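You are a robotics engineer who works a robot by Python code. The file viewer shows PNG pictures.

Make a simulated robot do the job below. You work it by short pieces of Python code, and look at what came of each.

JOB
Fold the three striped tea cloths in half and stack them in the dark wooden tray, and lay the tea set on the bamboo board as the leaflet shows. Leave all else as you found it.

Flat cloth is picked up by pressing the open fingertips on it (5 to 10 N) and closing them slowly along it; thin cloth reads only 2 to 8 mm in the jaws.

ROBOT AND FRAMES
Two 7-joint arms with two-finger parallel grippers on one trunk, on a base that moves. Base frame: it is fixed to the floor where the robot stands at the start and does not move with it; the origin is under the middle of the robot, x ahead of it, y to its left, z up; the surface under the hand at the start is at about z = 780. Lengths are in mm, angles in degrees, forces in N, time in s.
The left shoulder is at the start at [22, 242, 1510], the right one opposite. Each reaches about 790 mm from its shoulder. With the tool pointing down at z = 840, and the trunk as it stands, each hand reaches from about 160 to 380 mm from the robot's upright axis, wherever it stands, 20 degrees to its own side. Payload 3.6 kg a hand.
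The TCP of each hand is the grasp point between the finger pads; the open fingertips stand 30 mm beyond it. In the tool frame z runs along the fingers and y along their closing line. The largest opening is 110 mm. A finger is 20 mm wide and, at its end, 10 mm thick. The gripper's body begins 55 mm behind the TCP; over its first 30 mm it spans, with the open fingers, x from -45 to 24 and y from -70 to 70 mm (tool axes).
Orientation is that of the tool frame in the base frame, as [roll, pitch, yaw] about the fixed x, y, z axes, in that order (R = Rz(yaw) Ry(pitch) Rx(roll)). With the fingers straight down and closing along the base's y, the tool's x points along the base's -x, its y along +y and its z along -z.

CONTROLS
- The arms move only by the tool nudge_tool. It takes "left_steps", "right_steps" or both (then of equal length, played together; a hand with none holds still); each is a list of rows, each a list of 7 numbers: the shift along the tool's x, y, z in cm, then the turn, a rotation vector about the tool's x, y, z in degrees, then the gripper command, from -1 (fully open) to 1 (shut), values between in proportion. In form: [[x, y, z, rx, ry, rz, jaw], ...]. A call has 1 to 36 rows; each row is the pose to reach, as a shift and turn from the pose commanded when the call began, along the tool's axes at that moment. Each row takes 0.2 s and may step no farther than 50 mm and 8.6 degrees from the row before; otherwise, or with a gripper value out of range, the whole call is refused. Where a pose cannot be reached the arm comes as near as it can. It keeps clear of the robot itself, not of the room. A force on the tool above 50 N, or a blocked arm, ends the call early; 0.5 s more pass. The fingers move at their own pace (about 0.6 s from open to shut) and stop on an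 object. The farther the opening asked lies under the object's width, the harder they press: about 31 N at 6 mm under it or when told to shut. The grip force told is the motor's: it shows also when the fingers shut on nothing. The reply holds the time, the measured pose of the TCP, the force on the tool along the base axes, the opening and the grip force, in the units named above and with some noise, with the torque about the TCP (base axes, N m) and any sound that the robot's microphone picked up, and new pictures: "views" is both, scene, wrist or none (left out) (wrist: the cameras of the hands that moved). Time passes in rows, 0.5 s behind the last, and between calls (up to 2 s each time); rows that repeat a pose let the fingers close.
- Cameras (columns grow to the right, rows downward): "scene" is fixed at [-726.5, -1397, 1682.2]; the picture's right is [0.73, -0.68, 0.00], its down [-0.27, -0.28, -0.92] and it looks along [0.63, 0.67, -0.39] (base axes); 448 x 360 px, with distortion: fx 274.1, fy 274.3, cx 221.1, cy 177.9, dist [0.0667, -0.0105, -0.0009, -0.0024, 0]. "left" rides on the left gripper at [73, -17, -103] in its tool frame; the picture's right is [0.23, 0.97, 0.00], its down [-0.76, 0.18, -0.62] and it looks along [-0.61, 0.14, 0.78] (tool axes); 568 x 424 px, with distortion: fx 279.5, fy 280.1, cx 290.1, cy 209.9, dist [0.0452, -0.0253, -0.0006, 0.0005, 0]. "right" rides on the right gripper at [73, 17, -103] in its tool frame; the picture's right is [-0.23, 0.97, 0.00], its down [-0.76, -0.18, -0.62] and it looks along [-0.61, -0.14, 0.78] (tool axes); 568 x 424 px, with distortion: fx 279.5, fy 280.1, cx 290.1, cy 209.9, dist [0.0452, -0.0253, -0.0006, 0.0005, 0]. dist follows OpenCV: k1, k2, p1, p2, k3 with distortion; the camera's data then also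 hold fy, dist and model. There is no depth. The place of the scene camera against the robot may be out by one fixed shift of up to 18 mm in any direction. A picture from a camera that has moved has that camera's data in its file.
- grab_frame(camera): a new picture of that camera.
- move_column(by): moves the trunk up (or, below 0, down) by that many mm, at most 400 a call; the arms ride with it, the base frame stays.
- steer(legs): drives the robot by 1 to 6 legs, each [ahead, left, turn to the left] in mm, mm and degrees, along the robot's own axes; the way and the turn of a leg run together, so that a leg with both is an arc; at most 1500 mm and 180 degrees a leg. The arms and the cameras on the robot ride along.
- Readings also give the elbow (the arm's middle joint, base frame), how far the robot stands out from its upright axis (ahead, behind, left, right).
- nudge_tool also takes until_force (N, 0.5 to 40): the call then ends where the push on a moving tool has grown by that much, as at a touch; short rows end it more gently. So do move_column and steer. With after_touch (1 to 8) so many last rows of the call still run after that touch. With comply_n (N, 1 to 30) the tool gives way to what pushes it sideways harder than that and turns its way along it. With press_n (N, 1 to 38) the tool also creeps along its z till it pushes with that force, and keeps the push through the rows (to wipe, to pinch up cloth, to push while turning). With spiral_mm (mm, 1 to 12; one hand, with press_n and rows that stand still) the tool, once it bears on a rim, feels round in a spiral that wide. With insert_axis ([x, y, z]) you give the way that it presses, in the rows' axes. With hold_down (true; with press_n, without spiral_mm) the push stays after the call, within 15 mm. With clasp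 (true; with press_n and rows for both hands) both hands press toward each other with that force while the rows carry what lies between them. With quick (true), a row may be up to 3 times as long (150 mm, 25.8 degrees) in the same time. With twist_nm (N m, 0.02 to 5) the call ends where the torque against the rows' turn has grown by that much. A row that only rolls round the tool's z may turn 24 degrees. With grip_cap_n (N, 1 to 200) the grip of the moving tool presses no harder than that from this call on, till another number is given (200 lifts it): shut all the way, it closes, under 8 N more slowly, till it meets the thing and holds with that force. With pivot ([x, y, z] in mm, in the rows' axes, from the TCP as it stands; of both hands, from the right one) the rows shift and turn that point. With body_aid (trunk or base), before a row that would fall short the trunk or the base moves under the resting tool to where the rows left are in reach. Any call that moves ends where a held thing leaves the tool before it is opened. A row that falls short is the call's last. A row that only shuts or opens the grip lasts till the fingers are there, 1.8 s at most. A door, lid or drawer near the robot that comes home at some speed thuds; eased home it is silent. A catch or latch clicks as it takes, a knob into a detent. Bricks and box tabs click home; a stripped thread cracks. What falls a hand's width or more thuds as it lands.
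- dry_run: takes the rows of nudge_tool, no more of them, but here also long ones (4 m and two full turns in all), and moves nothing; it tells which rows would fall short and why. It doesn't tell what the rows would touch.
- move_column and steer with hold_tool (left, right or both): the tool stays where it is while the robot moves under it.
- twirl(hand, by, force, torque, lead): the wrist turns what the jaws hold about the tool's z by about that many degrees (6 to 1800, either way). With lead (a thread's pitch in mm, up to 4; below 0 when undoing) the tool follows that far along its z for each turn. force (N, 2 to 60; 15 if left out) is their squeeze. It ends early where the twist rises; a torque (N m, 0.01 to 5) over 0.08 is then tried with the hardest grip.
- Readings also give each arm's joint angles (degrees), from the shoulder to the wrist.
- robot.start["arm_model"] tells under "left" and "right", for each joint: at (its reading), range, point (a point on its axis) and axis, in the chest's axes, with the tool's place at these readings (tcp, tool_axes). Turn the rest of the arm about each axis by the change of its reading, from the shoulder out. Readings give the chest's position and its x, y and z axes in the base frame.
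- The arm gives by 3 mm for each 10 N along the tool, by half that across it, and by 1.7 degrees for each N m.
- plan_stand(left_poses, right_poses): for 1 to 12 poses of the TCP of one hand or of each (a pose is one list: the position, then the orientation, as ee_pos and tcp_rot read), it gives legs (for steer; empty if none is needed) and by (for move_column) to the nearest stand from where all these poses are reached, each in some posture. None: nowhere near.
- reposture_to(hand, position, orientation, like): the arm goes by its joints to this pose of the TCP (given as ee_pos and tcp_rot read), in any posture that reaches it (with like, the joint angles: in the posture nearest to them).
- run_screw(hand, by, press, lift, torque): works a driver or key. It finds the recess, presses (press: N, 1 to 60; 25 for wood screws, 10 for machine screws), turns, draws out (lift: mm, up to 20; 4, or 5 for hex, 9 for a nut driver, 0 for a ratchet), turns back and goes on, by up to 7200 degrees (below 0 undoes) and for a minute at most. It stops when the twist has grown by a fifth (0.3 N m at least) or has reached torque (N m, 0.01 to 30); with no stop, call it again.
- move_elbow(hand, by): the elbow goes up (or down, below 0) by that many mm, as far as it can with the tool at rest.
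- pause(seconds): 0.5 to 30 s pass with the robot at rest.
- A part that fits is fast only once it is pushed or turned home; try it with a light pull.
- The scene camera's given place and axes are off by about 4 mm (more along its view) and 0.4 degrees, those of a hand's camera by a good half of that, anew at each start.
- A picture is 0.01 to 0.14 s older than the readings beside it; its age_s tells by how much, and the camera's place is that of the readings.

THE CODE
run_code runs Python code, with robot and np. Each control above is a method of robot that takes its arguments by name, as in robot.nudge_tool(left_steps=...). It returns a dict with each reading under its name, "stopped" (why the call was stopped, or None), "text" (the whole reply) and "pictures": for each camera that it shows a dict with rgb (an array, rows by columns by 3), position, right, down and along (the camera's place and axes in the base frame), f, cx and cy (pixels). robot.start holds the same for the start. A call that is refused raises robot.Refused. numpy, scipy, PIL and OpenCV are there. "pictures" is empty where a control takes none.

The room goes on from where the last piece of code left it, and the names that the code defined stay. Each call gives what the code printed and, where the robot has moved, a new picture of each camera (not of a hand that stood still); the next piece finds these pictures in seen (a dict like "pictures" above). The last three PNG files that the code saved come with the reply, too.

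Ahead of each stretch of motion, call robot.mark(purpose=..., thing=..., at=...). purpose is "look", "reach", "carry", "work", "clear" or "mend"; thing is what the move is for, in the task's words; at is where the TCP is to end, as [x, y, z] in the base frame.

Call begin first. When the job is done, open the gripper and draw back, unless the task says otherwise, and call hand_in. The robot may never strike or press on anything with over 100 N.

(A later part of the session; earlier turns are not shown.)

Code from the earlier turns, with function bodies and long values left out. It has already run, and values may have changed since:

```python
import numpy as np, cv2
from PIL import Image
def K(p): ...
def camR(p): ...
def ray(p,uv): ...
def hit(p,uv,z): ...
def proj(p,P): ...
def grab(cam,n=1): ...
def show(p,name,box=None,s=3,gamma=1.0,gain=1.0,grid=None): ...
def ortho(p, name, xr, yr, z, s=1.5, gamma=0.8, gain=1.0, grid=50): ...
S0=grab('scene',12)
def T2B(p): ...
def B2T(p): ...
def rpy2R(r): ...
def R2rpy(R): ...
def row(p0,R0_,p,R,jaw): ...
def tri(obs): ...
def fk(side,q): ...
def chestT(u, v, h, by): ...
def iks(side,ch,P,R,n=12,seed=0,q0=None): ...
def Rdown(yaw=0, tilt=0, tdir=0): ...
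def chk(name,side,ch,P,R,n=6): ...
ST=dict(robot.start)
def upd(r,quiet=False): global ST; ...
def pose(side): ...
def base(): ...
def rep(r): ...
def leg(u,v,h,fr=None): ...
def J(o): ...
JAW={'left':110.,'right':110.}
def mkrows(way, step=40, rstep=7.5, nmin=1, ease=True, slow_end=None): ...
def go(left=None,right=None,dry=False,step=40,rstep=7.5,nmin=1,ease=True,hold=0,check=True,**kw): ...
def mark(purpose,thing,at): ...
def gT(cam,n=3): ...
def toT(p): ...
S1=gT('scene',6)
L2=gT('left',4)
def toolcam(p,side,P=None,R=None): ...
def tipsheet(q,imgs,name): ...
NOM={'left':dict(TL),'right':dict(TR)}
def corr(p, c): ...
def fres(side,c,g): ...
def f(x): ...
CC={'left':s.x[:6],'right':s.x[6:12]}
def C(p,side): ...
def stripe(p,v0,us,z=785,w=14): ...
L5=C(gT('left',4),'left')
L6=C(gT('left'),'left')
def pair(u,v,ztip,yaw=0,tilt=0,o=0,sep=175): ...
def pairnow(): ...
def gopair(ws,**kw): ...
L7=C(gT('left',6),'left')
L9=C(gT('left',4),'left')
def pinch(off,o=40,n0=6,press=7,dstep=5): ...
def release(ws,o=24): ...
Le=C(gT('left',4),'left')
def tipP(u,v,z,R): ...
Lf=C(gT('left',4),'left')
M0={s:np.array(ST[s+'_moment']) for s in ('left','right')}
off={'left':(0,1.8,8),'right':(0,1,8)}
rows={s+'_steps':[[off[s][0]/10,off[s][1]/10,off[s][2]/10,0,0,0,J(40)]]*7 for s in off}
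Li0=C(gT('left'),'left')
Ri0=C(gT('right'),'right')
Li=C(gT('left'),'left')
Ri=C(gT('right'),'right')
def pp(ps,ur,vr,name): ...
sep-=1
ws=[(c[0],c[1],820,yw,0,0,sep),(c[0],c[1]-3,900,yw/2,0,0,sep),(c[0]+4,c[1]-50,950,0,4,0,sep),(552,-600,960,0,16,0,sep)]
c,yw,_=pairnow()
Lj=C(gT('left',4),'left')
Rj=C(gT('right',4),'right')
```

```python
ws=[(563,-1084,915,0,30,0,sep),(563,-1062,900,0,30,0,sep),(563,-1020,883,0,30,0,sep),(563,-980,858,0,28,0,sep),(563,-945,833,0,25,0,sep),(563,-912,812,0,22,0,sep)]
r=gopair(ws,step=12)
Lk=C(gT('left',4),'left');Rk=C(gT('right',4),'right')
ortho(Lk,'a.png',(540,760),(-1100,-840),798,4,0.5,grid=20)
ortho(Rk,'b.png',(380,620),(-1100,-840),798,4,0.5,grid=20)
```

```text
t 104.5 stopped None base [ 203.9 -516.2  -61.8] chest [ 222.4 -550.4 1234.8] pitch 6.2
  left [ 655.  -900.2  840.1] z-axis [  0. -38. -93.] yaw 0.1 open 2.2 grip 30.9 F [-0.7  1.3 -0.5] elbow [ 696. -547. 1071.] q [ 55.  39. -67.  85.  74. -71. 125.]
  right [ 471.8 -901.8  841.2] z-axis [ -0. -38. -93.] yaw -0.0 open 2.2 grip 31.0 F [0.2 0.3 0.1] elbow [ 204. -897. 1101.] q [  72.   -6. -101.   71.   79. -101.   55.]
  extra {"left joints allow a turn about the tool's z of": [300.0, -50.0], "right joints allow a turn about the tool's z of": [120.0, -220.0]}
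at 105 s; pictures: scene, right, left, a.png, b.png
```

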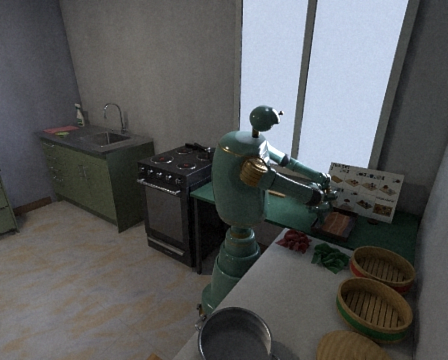

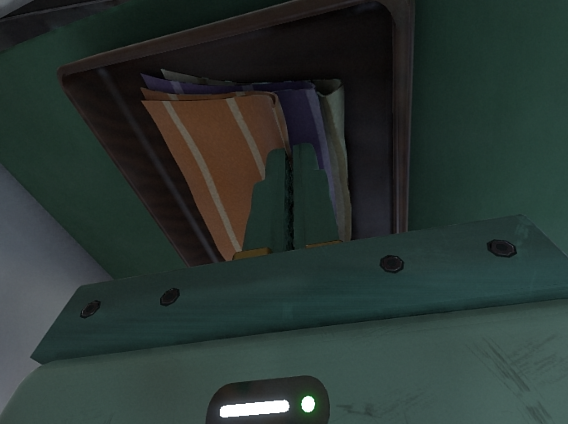

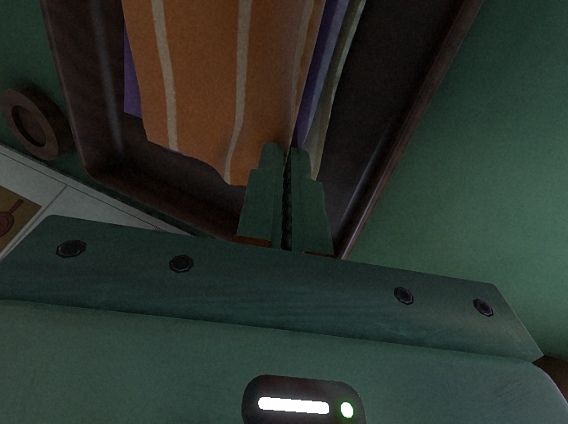

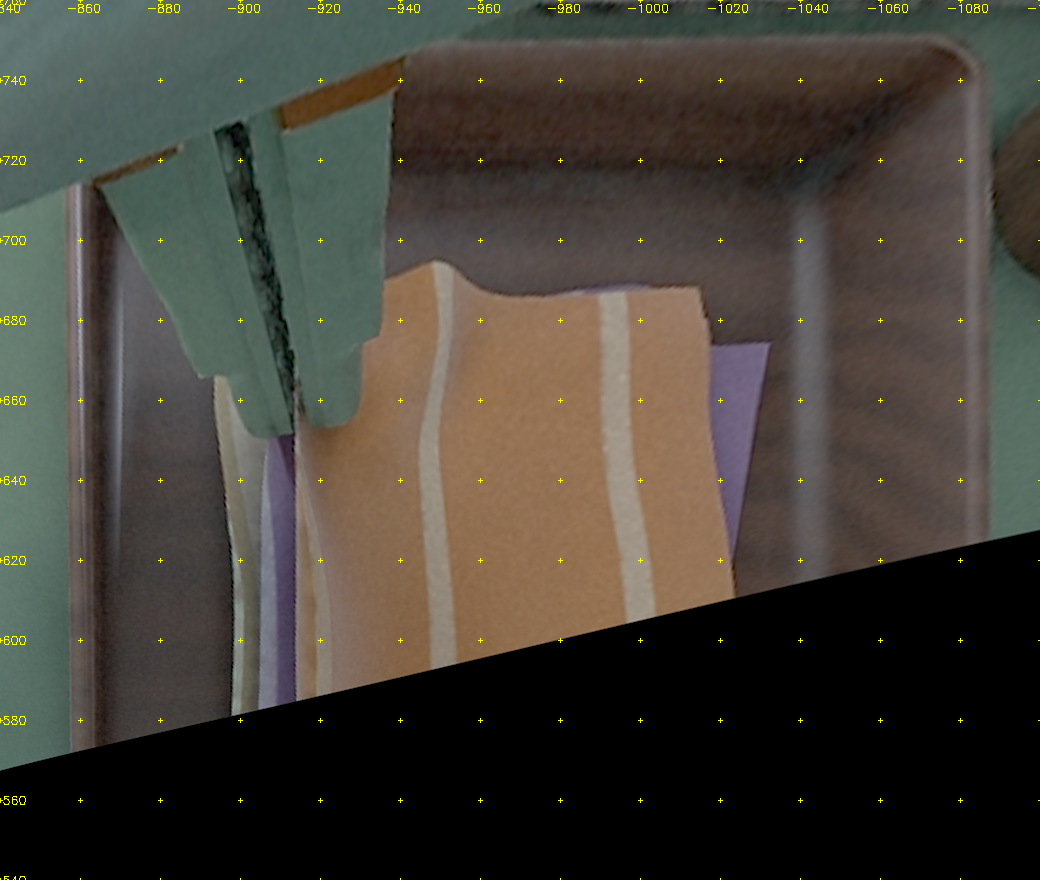

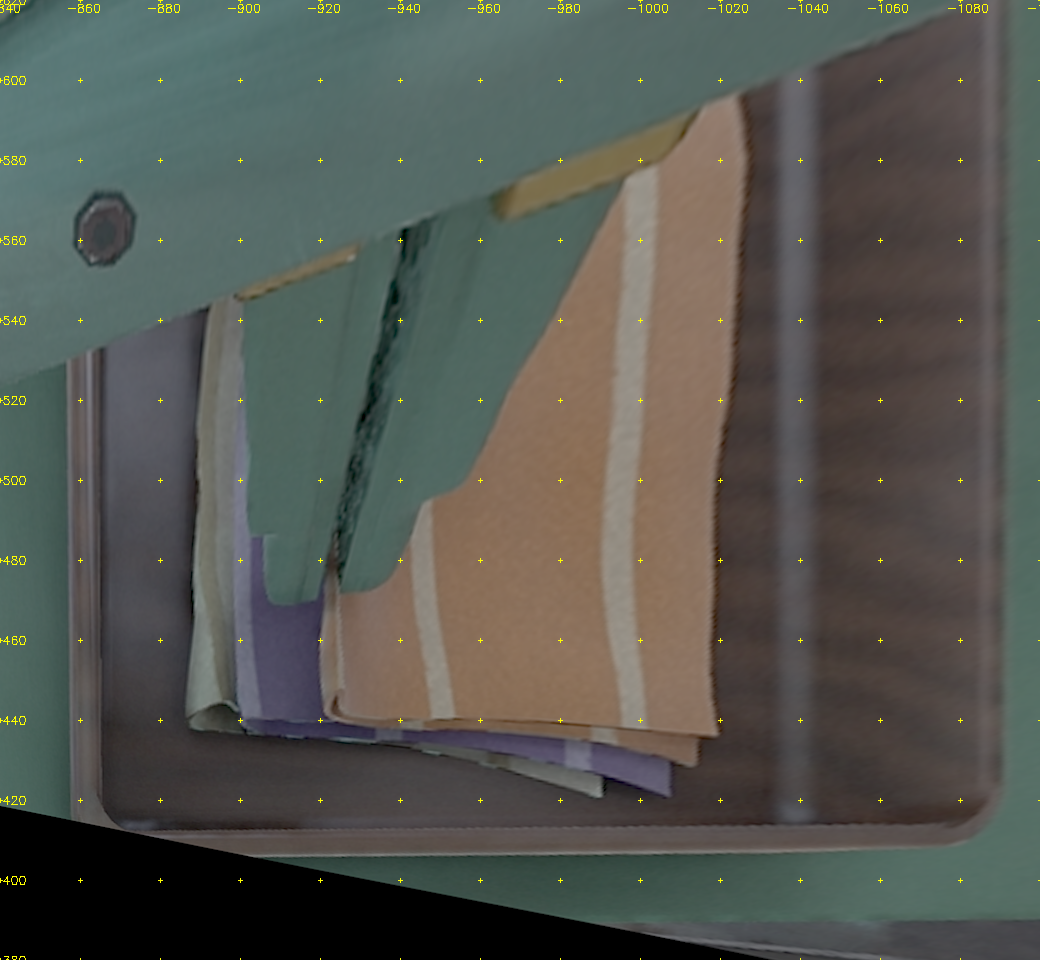

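```python
S0T=toT(S0)
def hitplane(p,uv,P0,n):
    d=ray(p,uv);o=p['position'];t=((np.array(P0)-o)@np.array(n))/(d@np.array(n));return o+d*t[:,None]
print(hitplane(S0T,[(331.3,161.8)],[0,-798,0],[0,1,0]),hitplane(S0T,[(404.2,174.6)],[0,-1221,0],[0,1,0]))
def planeview(p,O,ex,ey,W,H,s=3,gamma=0.6,norm=True):
    X,Y=np.meshgrid(np.arange(0,W,1/s),np.arange(H,0,-1/s))
    P=np.array(O)+X.reshape(-1,1)*np.array(ex)+Y.reshape(-1,1)*np.array(ey)
    c=(P-p['position'])@camR(p);xn=c[:,0]/c[:,2];yn=c[:,1]/c[:,2];r2=xn*xn+yn*yn
    k1,k2,p1,p2,k3=p['dist'];f=1+k1*r2+k2*r2*r2
    u=(xn*f+2*p1*xn*yn+p2*(r2+2*xn*xn))*p['f']+p['cx'];v=(yn*f+p1*(r2+2*yn*yn)+2*p2*xn*yn)*p['fy']+p['cy']
    bad=(c[:,2]<=0)|(r2>2.2);u[bad]=-10
    a=cv2.remap(p['rgb'].astype(np.float32),u.reshape(X.shape).astype(np.float32),v.reshape(X.shape).astype(np.float32),cv2.INTER_CUBIC)
    a=np.clip(a/(np.percentile(a,99) if norm else 255),0,1)**gamma
    return (a*255).astype(np.uint8)
LT=hitplane(S0T,[(331.3,161.8)],[0,-798,0],[0,1,0])[0]
ey=np.array([LT[0]-775,0,LT[2]-782]);print(np.linalg.norm(ey));ey/=np.linalg.norm(ey)
LO=np.array([775,-790,782.])
ims=[planeview(p,LO,[0,-1,0],ey,450,130,3.4,0.9) for p in (L7,Le,L6)]
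Image.fromarray(np.vstack(ims)).save('a.png')
```

```text
[[ 941.6 -798.  1036.4]] [[  214.6 -1221.   1280.4]]
304.1470199666638
at 105 s; pictures: a.png
```

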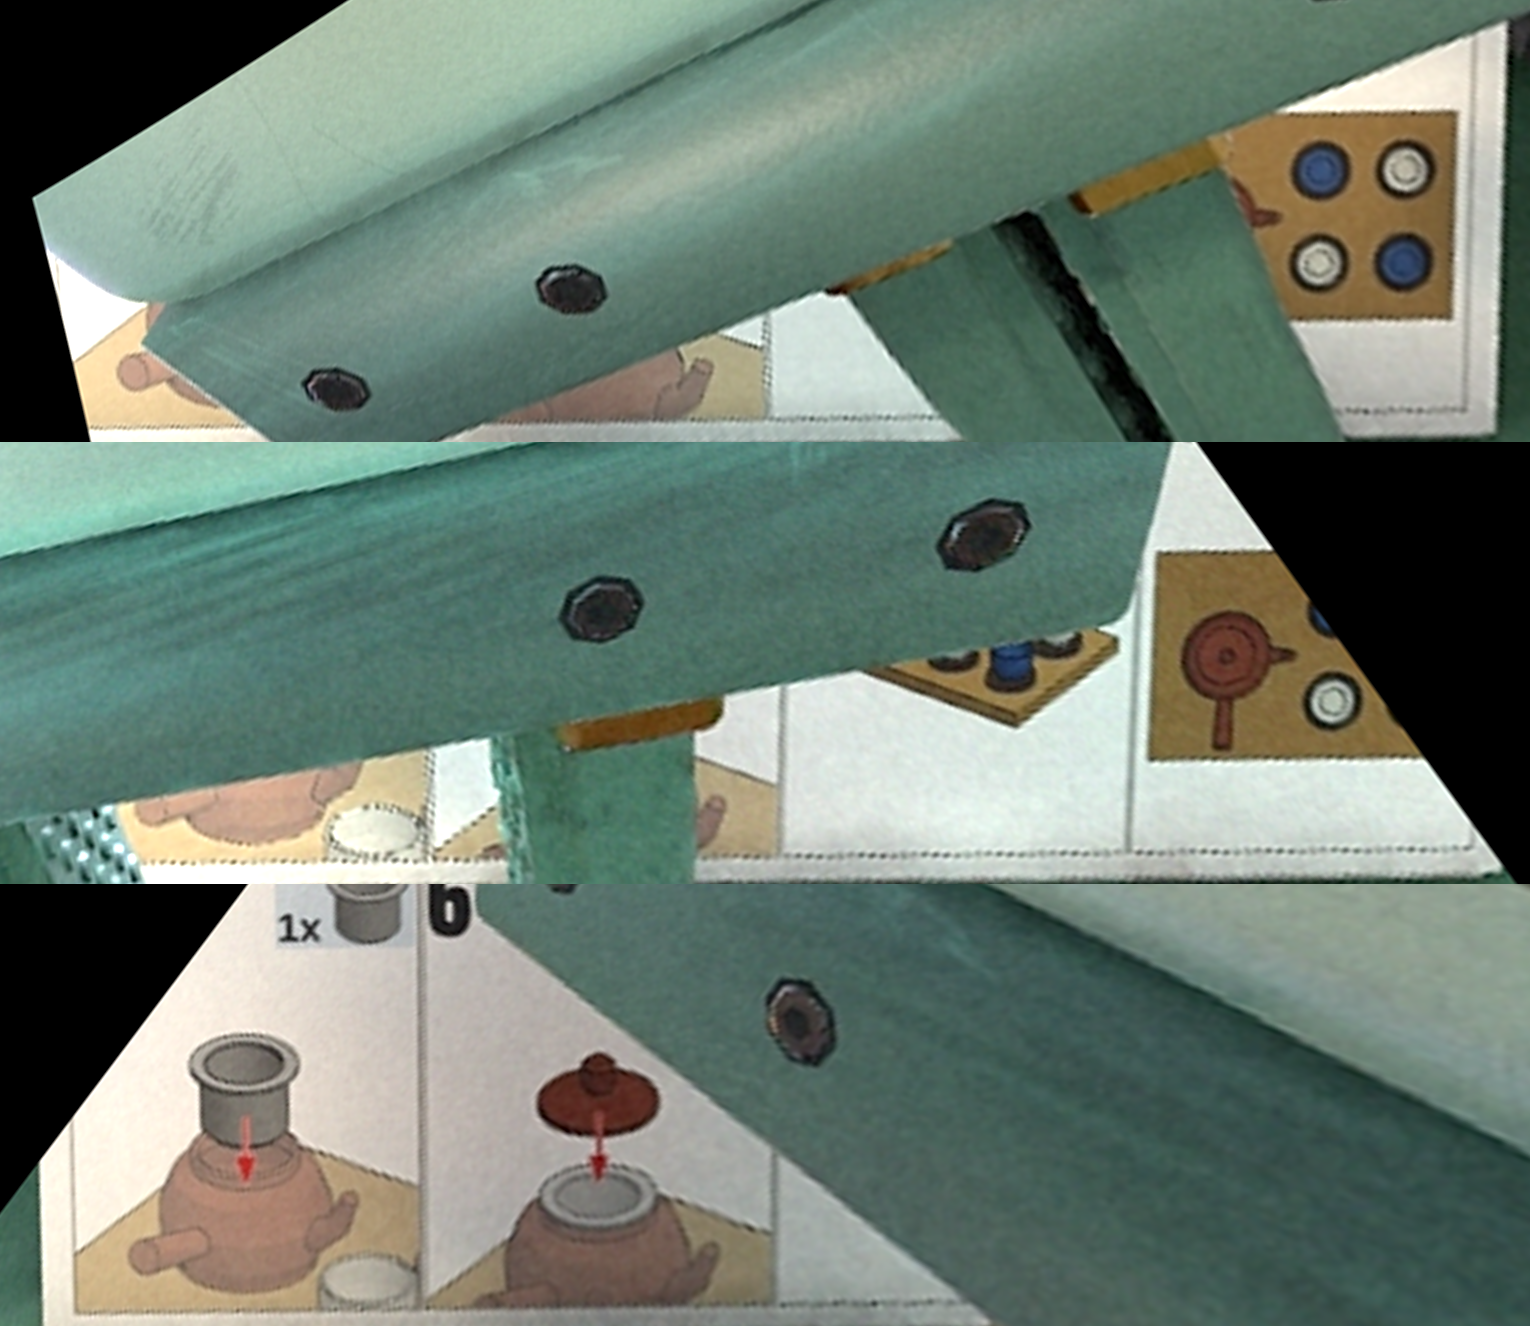

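```python
ortho(L5,'a.png',(660,960),(-300,60),790,3.5,0.6)
S=gT('scene',16);show(S,'b.png',(210,160,270,192),22,0.55,grid=10)
print(hit(S,[(246.5,173),(233,171.3),(241,173.5),(252,177.5),(247,180.5)],788))
```

```text
[[ 962.  -113.   788. ]
 [ 927.8    6.1  788. ]
 [ 924.1  -79.7  788. ]
 [ 900.3 -202.8  788. ]
 [ 820.6 -200.7  788. ]]
at 105 s; pictures: a.png, b.png
```

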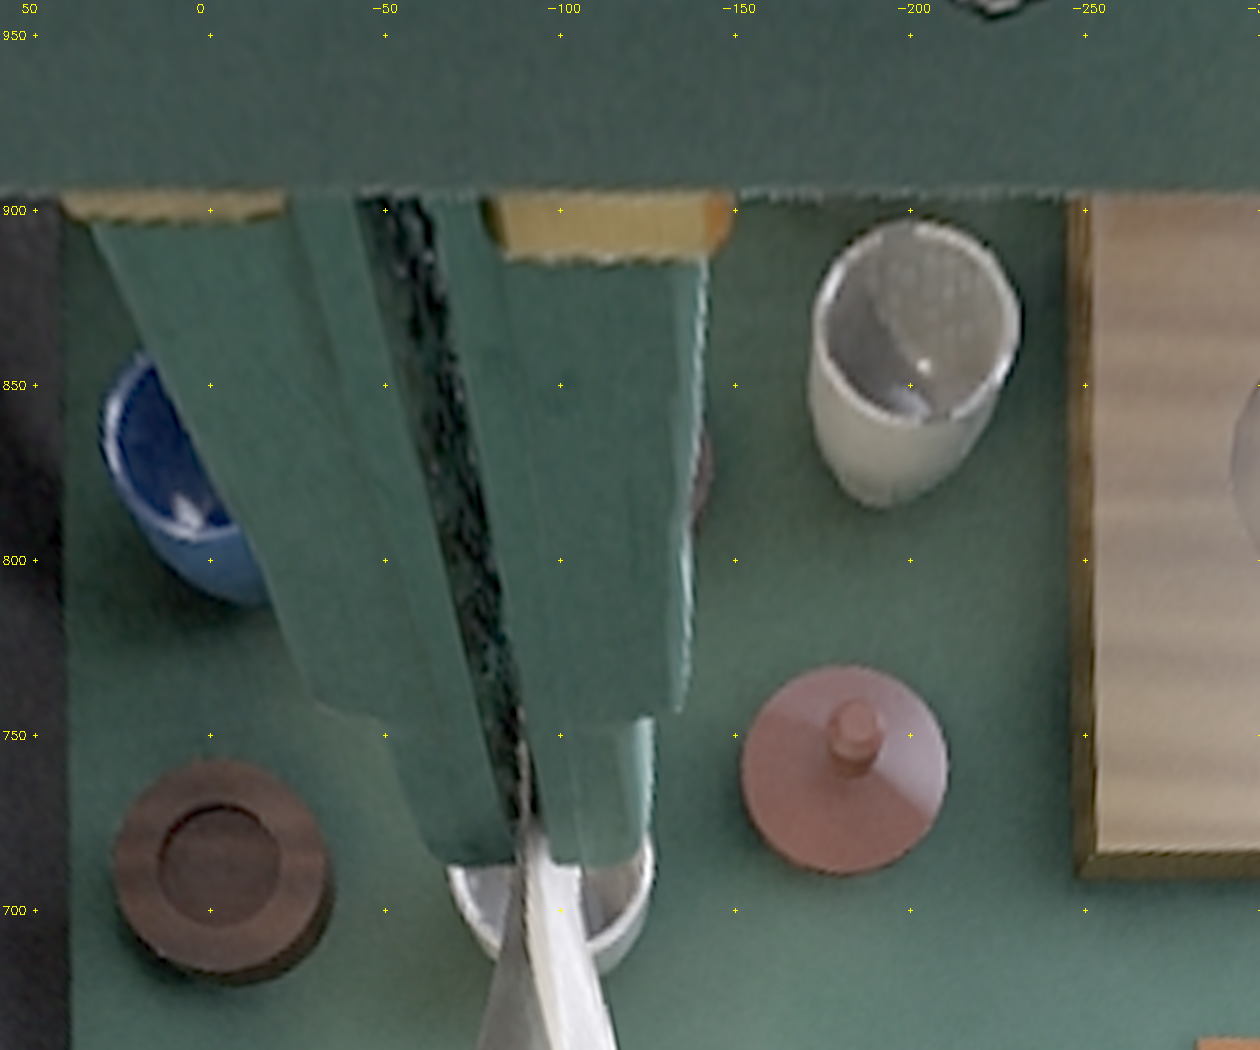

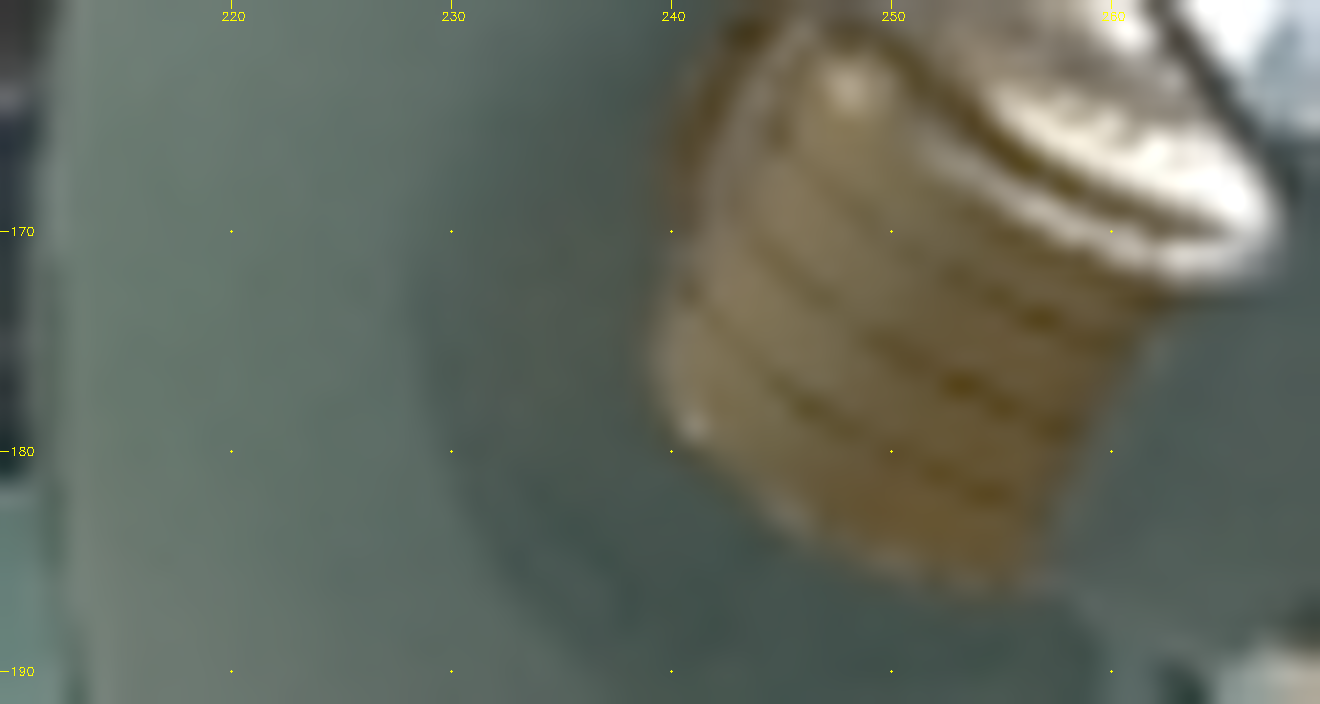

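```python
def Rt(dirn,tilt): return Rdown(dirn,tilt,dirn)
w1=pair(563,-902,845,0,20,26,183)
lw=[w1[0],([650,-900,950],Rdown(0,18,-70),45),([670,-950,1010],Rdown(-8,32,-25),68),([700,-1020,1030],Rt(-12,60),68)]
rw=[w1[1],([430,-880,950],Rdown(0,10,-90),40),([365,-862,990],Rdown(-15,2,-90),40),([340,-860,1000],Rdown(-30),40)]
rows,js=mkrows({'left':lw,'right':rw},step=30)
for k in rows:
    for q in rows[k]: q[6]=min(q[6],J(24))
    rows[k]=[[0,0,0,0,0,0,J(24)]]+rows[k]
t=robot.dry_run(**rows)['text'];print(t)
assert 'short' not in t
mark('clear','orange striped tea cloth',[700,-1020,1030])
r=upd(robot.nudge_tool(**rows));JAW.update(js)
Lm=C(gT('left',10),'left');Rm_=C(gT('right',4),'right')
Image.fromarray(planeview(Lm,LO,[0,-1,0],ey,450,320,3.5,0.9)).save('a.png')
ortho(Rm_,'b.png',(380,760),(-1150,-800),800,3,0.5)
```

```text
every row is in reach
t 108.4 stopped None base [ 203.9 -516.2  -61.8] chest [ 222.1 -550.5 1234.8] pitch 6.2
  left [  699.1 -1020.8  1030.2] z-axis [ 85. -18. -50.] yaw -13.0 open 69.1 grip 0.1 F [-1.1  1.8  0.4] elbow [ 612. -710. 1167.] q [  84.   10.  -89.   59.   59. -115.  138.]
  right [ 340.6 -860.5 1000.3] z-axis [  -1.    0. -100.] yaw -30.0 open 40.1 grip 0.1 F [ 0.3 -0.1  0.3] elbow [  82. -988. 1208.] q [  92.   22.  -93.  115.  118. -106.   95.]
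  extra {"left joints allow a turn about the tool's z of": [310.0, -90.0], "right joints allow a turn about the tool's z of": [130.0, -300.0]}
at 108 s; pictures: scene, right, left, a.png, b.png
```

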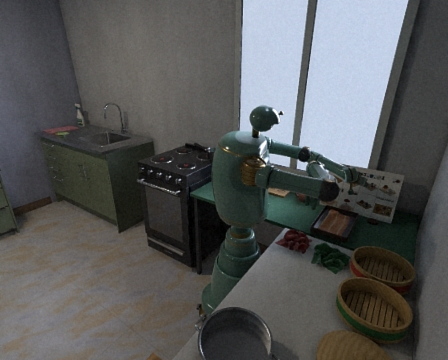

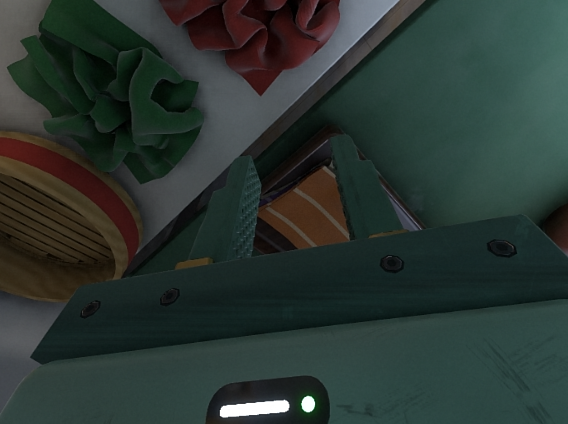

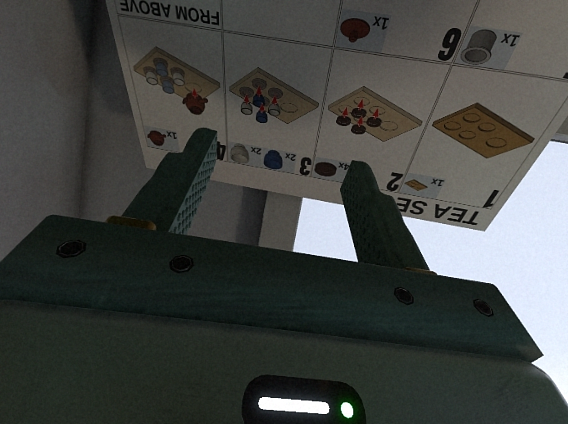

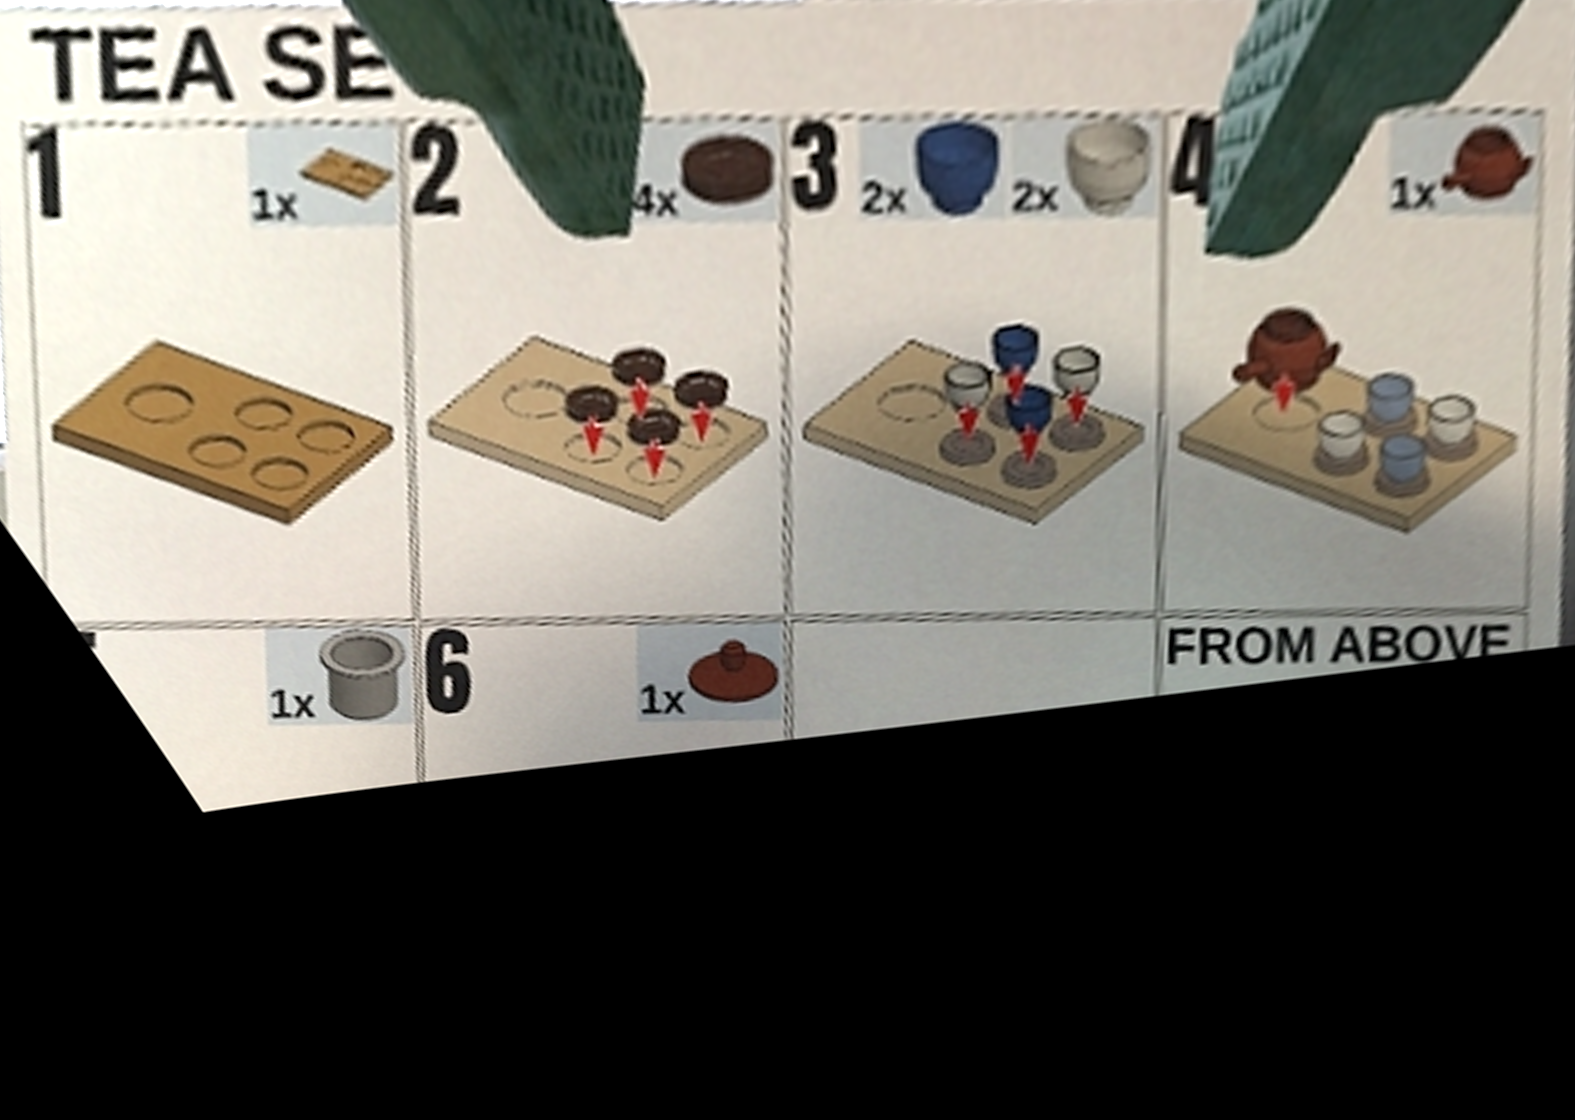

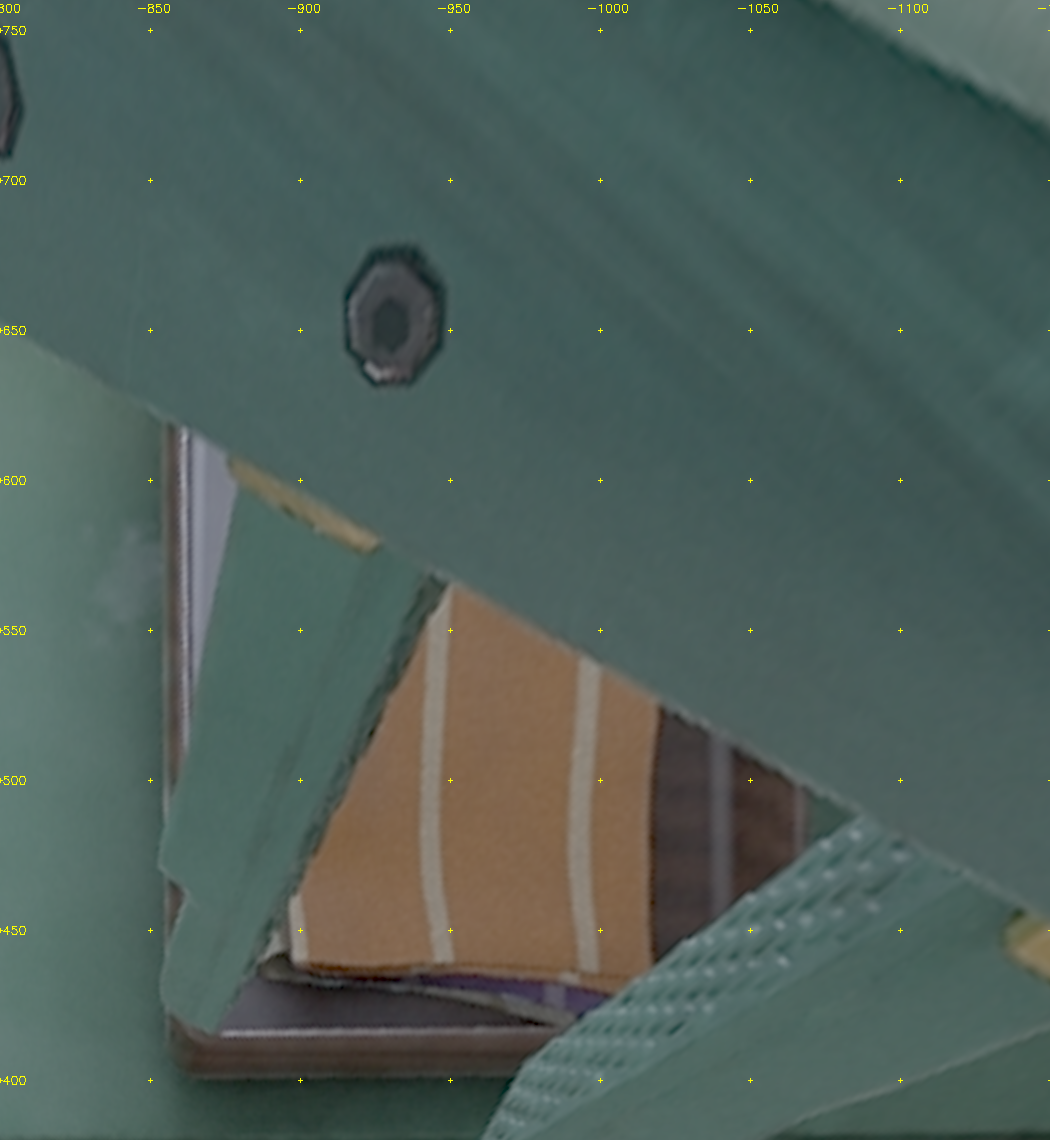

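```python
from scipy.ndimage import map_coordinates,gaussian_filter
def gmask(side,o,shape=(424,568)):
    q=corr(NOM[side],CC[side]);m=np.zeros(shape,np.uint8)
    for sg in (-1,1):
        pts=[[x,sg*(o/2+y),z] for x in (-11,11) for y,z in ((-.5,31),(12,31),(17,12),(22,-56),(-.5,-56))]
        cv2.fillConvexPoly(m,cv2.convexHull(np.round(proj(q,pts)).astype(np.int32)),1)
    poly=np.array([[0,245],[20,198],[75,200],[500,272],[568,365],[568,424],[0,424]]) if side=='left' else np.array([[568,245],[555,200],[490,205],[70,272],[10,365],[0,424],[568,424]])
    cv2.fillPoly(m,[poly.astype(np.int32)],1)
    return cv2.dilate(m,np.ones((3,3),np.uint8))
def cap(side='left',n=4):
    p=C(gT(side,n),side);p['mask']=gmask(side,ST[side+'_opening']);p['pose']=pose(side);return p
def samp(p,P):
    uv=proj(p,P);im=p.get('sq')
    if im is None: im=p['sq']=np.sqrt(np.clip(p['rgb'],0,None))
    c=np.stack([map_coordinates(im[...,k],[uv[:,1],uv[:,0]],order=1,mode='nearest') for k in range(3)],-1)
    ok=(uv[:,0]>1)&(uv[:,0]<566)&(uv[:,1]>1)&(uv[:,1]<422)
    if 'mask' in p: ok&=map_coordinates(p['mask'],[uv[:,1],uv[:,0]],order=0,mode='nearest')==0
    return c,ok
def ringscore(p,cx,cy,z,r,a=(0,360),d=0.7,n=72):
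    t=np.radians(np.linspace(a[0],a[1],n,endpoint=False));e=np.c_[np.cos(t),np.sin(t),0*t];c0=np.array([cx,cy,z])
    A,oa=samp(p,c0+(r-d)*e);B,ob=samp(p,c0+(r+d)*e)
    g=np.linalg.norm(A-B,axis=1)*(oa&ob)
    return np.sqrt(g).mean()
from scipy.optimize import minimize
def fitring(p,c,z,rs,search=5,freer=False,a=(0,360)):
    # rs: list of (radius, dz[, arc])
    sc=lambda x,y,dr=0: sum(ringscore(p,x,y,z+q[1],q[0]+dr,q[2] if len(q)>2 else a) for q in rs)
    g=np.arange(-search,search+.01,1.0)
    best=max(((sc(c[0]+i,c[1]+j),c[0]+i,c[1]+j) for i in g for j in g))
    if freer:
        s=minimize(lambda x:-sc(*x),[best[1],best[2],0],method='Nelder-Mead',options=dict(initial_simplex=np.array([best[1],best[2],0])+np.r_[np.zeros((1,3)),np.eye(3)*.6],xatol=.03))
    else:
        s=minimize(lambda x:-sc(*x),[best[1],best[2]],method='Nelder-Mead',options=dict(initial_simplex=np.array(best[1:])+np.r_[np.zeros((1,2)),np.eye(2)*.6],xatol=.03))
    return s.x
def over(p,c,z,rs=(),w=50,s=5,gamma=0.55,draw=True):
    a=ortho(p,None,(c[0]-w,c[0]+w),(c[1]-w,c[1]+w),z,s,gamma,grid=None).copy()
    o=p['position']
    for q in rs:
        t=np.radians(np.arange(0,360,10));P=np.c_[c[0]+q[0]*np.cos(t),c[1]+q[0]*np.sin(t),0*t+z+q[1]]
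        P=o+(P-o)*((z-o[2])/(P[:,2:]-o[2]))
        for X in P: cv2.circle(a,(int(round((c[1]+w-X[1])*s)),int(round((c[0]+w-X[0])*s))),1,(255,0,0),-1)
    cv2.drawMarker(a,(w*s,w*s),(255,255,0),cv2.MARKER_CROSS,9,1);cv2.putText(a,f'{c[0]:.1f},{c[1]:.1f} z{z:.0f}',(4,14),0,.5,(255,255,0),1)
    return a
def sheet(ims,name,cols=3):
    h=max(i.shape[0] for i in ims);w=max(i.shape[1] for i in ims);rows=-(-len(ims)//cols)
    A=np.zeros((rows*h,min(cols,len(ims))*w,3),np.uint8)
    for k,i in enumerate(ims): A[k//cols*h:k//cols*h+i.shape[0],k%cols*w:k%cols*w+i.shape[1]]=i
    Image.fromarray(A).save(name)
Lmend=None
ims=[]
L2c=C(L2,'left')
for p,c in ((L2c,(822,-110)),(L5,(712,-3)),(L9,(728,-1132)),(Le,(728,-1132)),(Lk,(728,-1132)),(Lf,(728,-1132))):
    x=fitring(p,c,797,[(29,0),(16.5,0)],7,True);print(x);ims.append(over(p,x,797,[(29+x[2],0),(16.5+x[2],0),(29+x[2],-15)]))
sheet(ims,'a.png')
a=ortho(S0T,None,(-400,400),(-400,400),60,1,0.5,grid=None);b=ortho(S1,None,(-310,490),(-613,187),60,1,0.5,grid=None)
for im in (a,b):
    for rr in (200,250,300): cv2.circle(im,(400,400),rr,(255,255,0),1)
sheet([a,b],'b.png')
```

```text
[ 823.9 -112.6    0.8]
[709.6  -4.9   0.7]
[  725.1 -1137.6     0.9]
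[  725.  -1137.7     0.9]
[  726.4 -1140.      1.2]
[  724.7 -1137.4     0.9]
at 108 s; pictures: a.png, b.png
```

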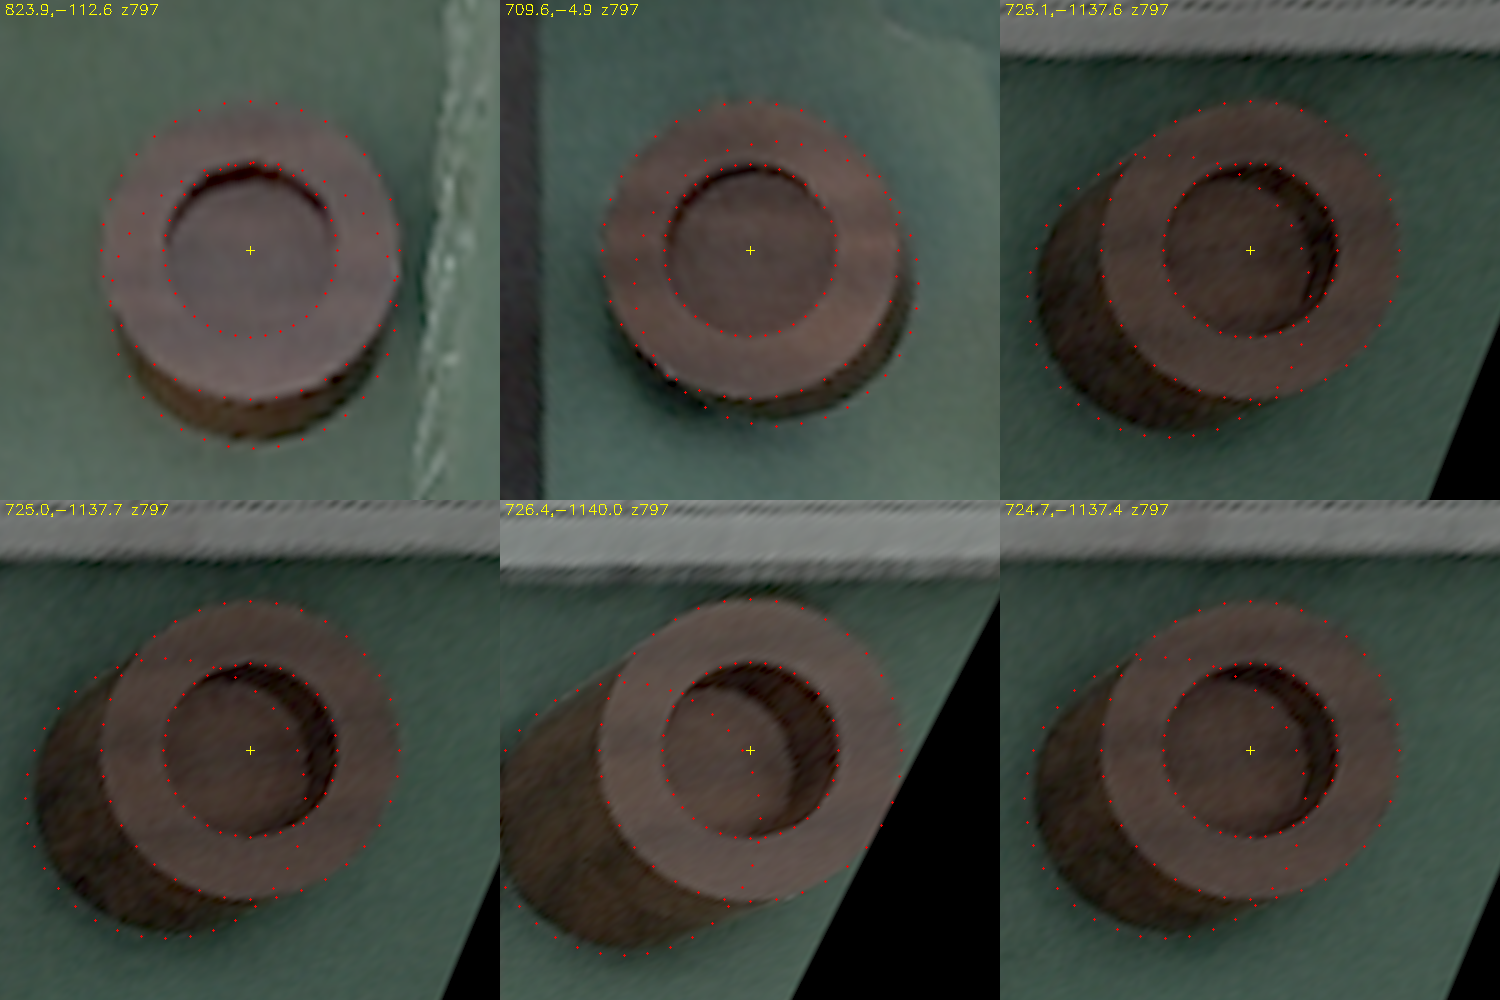

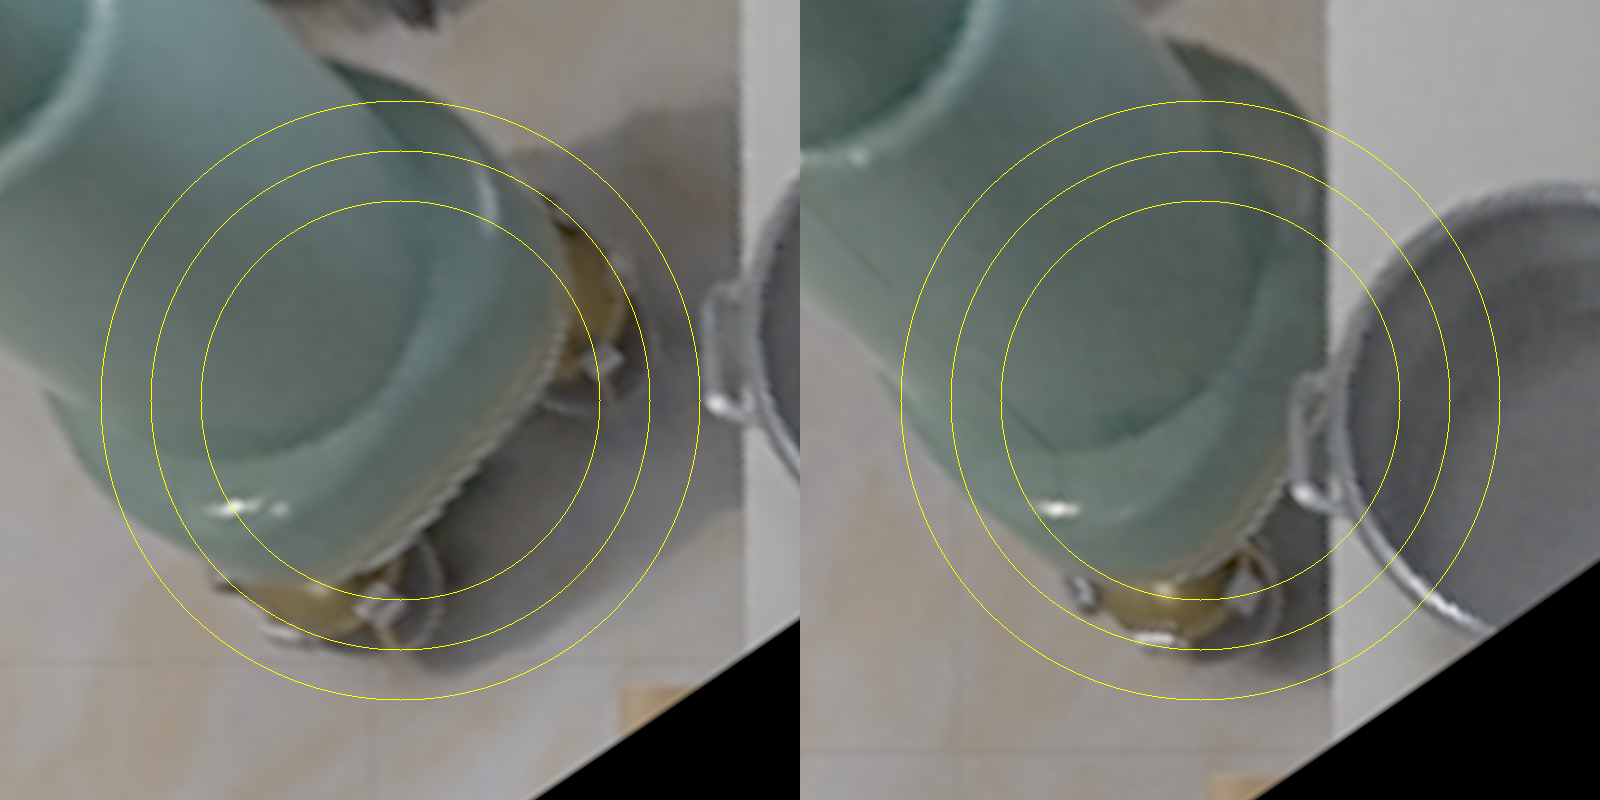

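```python
ch=chestT(228,-520,-97,-276)
for t in (12,16,20):
    R=Rt(-45,t);chk(f'far coaster {t}','left',ch,tipP(724,-1136,789,R),R,4)
mark('reach','coaster',[718,-1130,818])
r=upd(robot.steer(legs=[leg(228,-520,-97)],hold_tool='left'))
for t in (10,13,16,20):
    R=Rt(-45,t);go(left=[(tipP(690,-1090,900,R),Rt(-40,t+10),72),(tipP(724,-1136,787,R),R,72)],dry=True)
```

```text
far coaster 12 left 1 q [ 59.  15.  62.  34. -20. -81.  31.] elbow [ 535. -871. 1075.] elbow z 1075 1075
far coaster 16 left 1 q [ 55.  11.  60.  43. -17. -80.  29.] elbow [ 514. -863. 1055.] elbow z 1055 1055
far coaster 20 left 1 q [ 48.  11.  48.  50.  -5. -82.  33.] elbow [ 513. -842. 1028.] elbow z 1028 1028
t 112.6 stopped None base [ 221.7 -516.3  -87.3] chest [ 223.  -557.  1235.2] pitch 6.2
  left [  696.  -1024.2  1029.8] z-axis [ 85. -19. -50.] yaw -12.9 open 69.1 grip 0.1 F [-0.5  1.4  0.9] elbow [ 704. -756. 1166.] q [  77.   52.  -83.   97.   80. -144.  169.]
  right [ 196.8 -887.8  999.6] z-axis [  -0.    0. -100.] yaw -55.4 open 40.1 grip 0.0 F [0.  0.1 0.2] elbow [ -92. -891. 1207.] q [  92.   22.  -94.  115.  118. -106.   95.]
  extra {'cut short': 'leg 1'}
DRY 12 rows: left hand would fall short: row 11, 12 (row 11: the arm is stretched; short by 11.0 mm and 1.0 degrees; the last pose is in reach with the trunk moved by -150.0 mm; with body_aid the robot looks for a place from which the rows are in reach)
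DRY 11 rows: left hand would fall short: row 11 (row 11: the arm is stretched; short by 26.0 mm and 1.0 degrees; the last pose is in reach with the trunk moved by -150.0 mm; with body_aid the robot looks for a place from which the rows are in reach)
DRY 11 rows: left hand would fall short: row 11 (row 11: the arm is stretched; short by 15.0 mm and 1.0 degrees; the last pose is in reach with the trunk moved by -100.0 mm; with body_aid the robot looks for a place from which the rows are in reach)
DRY 10 rows: left hand would fall short: row 10 (row 10: the arm is stretched; short by 3.0 mm and 0.0 degrees; the last pose is in reach with the trunk moved by -100.0 mm; with body_aid the robot looks for a place from which the rows are in reach)
at 113 s; pictures: scene, right, left
```

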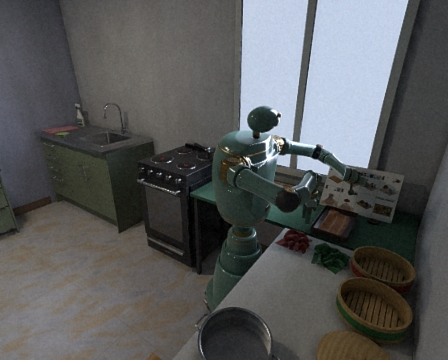

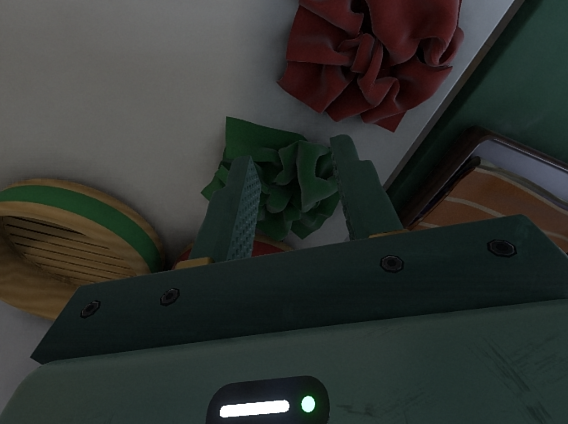

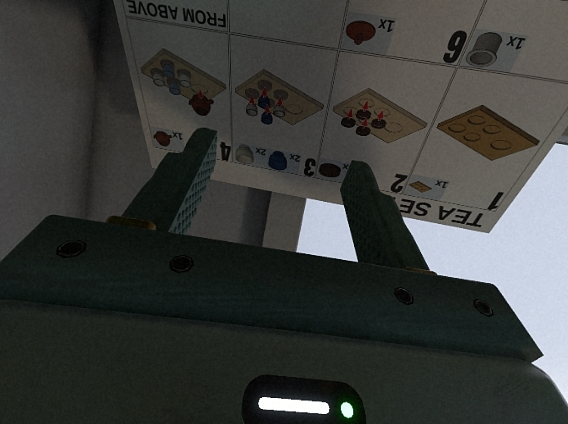

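```python
Rc4=Rt(-48,23)
G=tipP(724,-1136,790,Rc4)
go(left=[(tipP(700,-1085,915,Rc4),Rt(-38,34),74),(G-45*Rc4[:,2],Rc4,74),(G,Rc4,74)],dry=True)
r=go(left=[(tipP(700,-1085,915,Rc4),Rt(-38,34),74),(G-45*Rc4[:,2],Rc4,74)],step=30)
p=cap()
COA=[(29.8,0),(17.3,0)]
ims=[]
for z in (796,799):
    x=fitring(p,(724,-1136),z,COA,7,True);print(z,x);ims.append(over(p,x,z,[(29.8+x[2],0),(17.3+x[2],0),(29.8+x[2],-14)],w=70))
sheet(ims,'a.png')
```

```text
DRY 10 rows: every row is in reach
t 115.1 stopped None base [ 221.6 -516.3  -87.3] chest [ 223.3 -557.  1234.4] pitch 6.2
  left [  704.  -1113.9   859.1] z-axis [ 26. -29. -92.] yaw -48.1 open 75.1 grip 0.1 F [-0.8  1.5  0.2] elbow [ 662. -783. 1124.] q [ 69.  42. -78.  52.  77. -70.  77.]
  right [ 197.2 -887.6  999.8] z-axis [  -0.    0. -100.] yaw -55.4 open 40.1 grip 0.0 F [-0.1  0.2  0.3] elbow [ -91. -891. 1207.] q [  92.   22.  -93.  115.  118. -106.   95.]
  extra {"left joints allow a turn about the tool's z of": [250.0, -100.0]}
796 [  723.5 -1138.3     0.4]
799 [  721.1 -1136.1    -0.1]
at 115 s; pictures: scene, left, a.png
```

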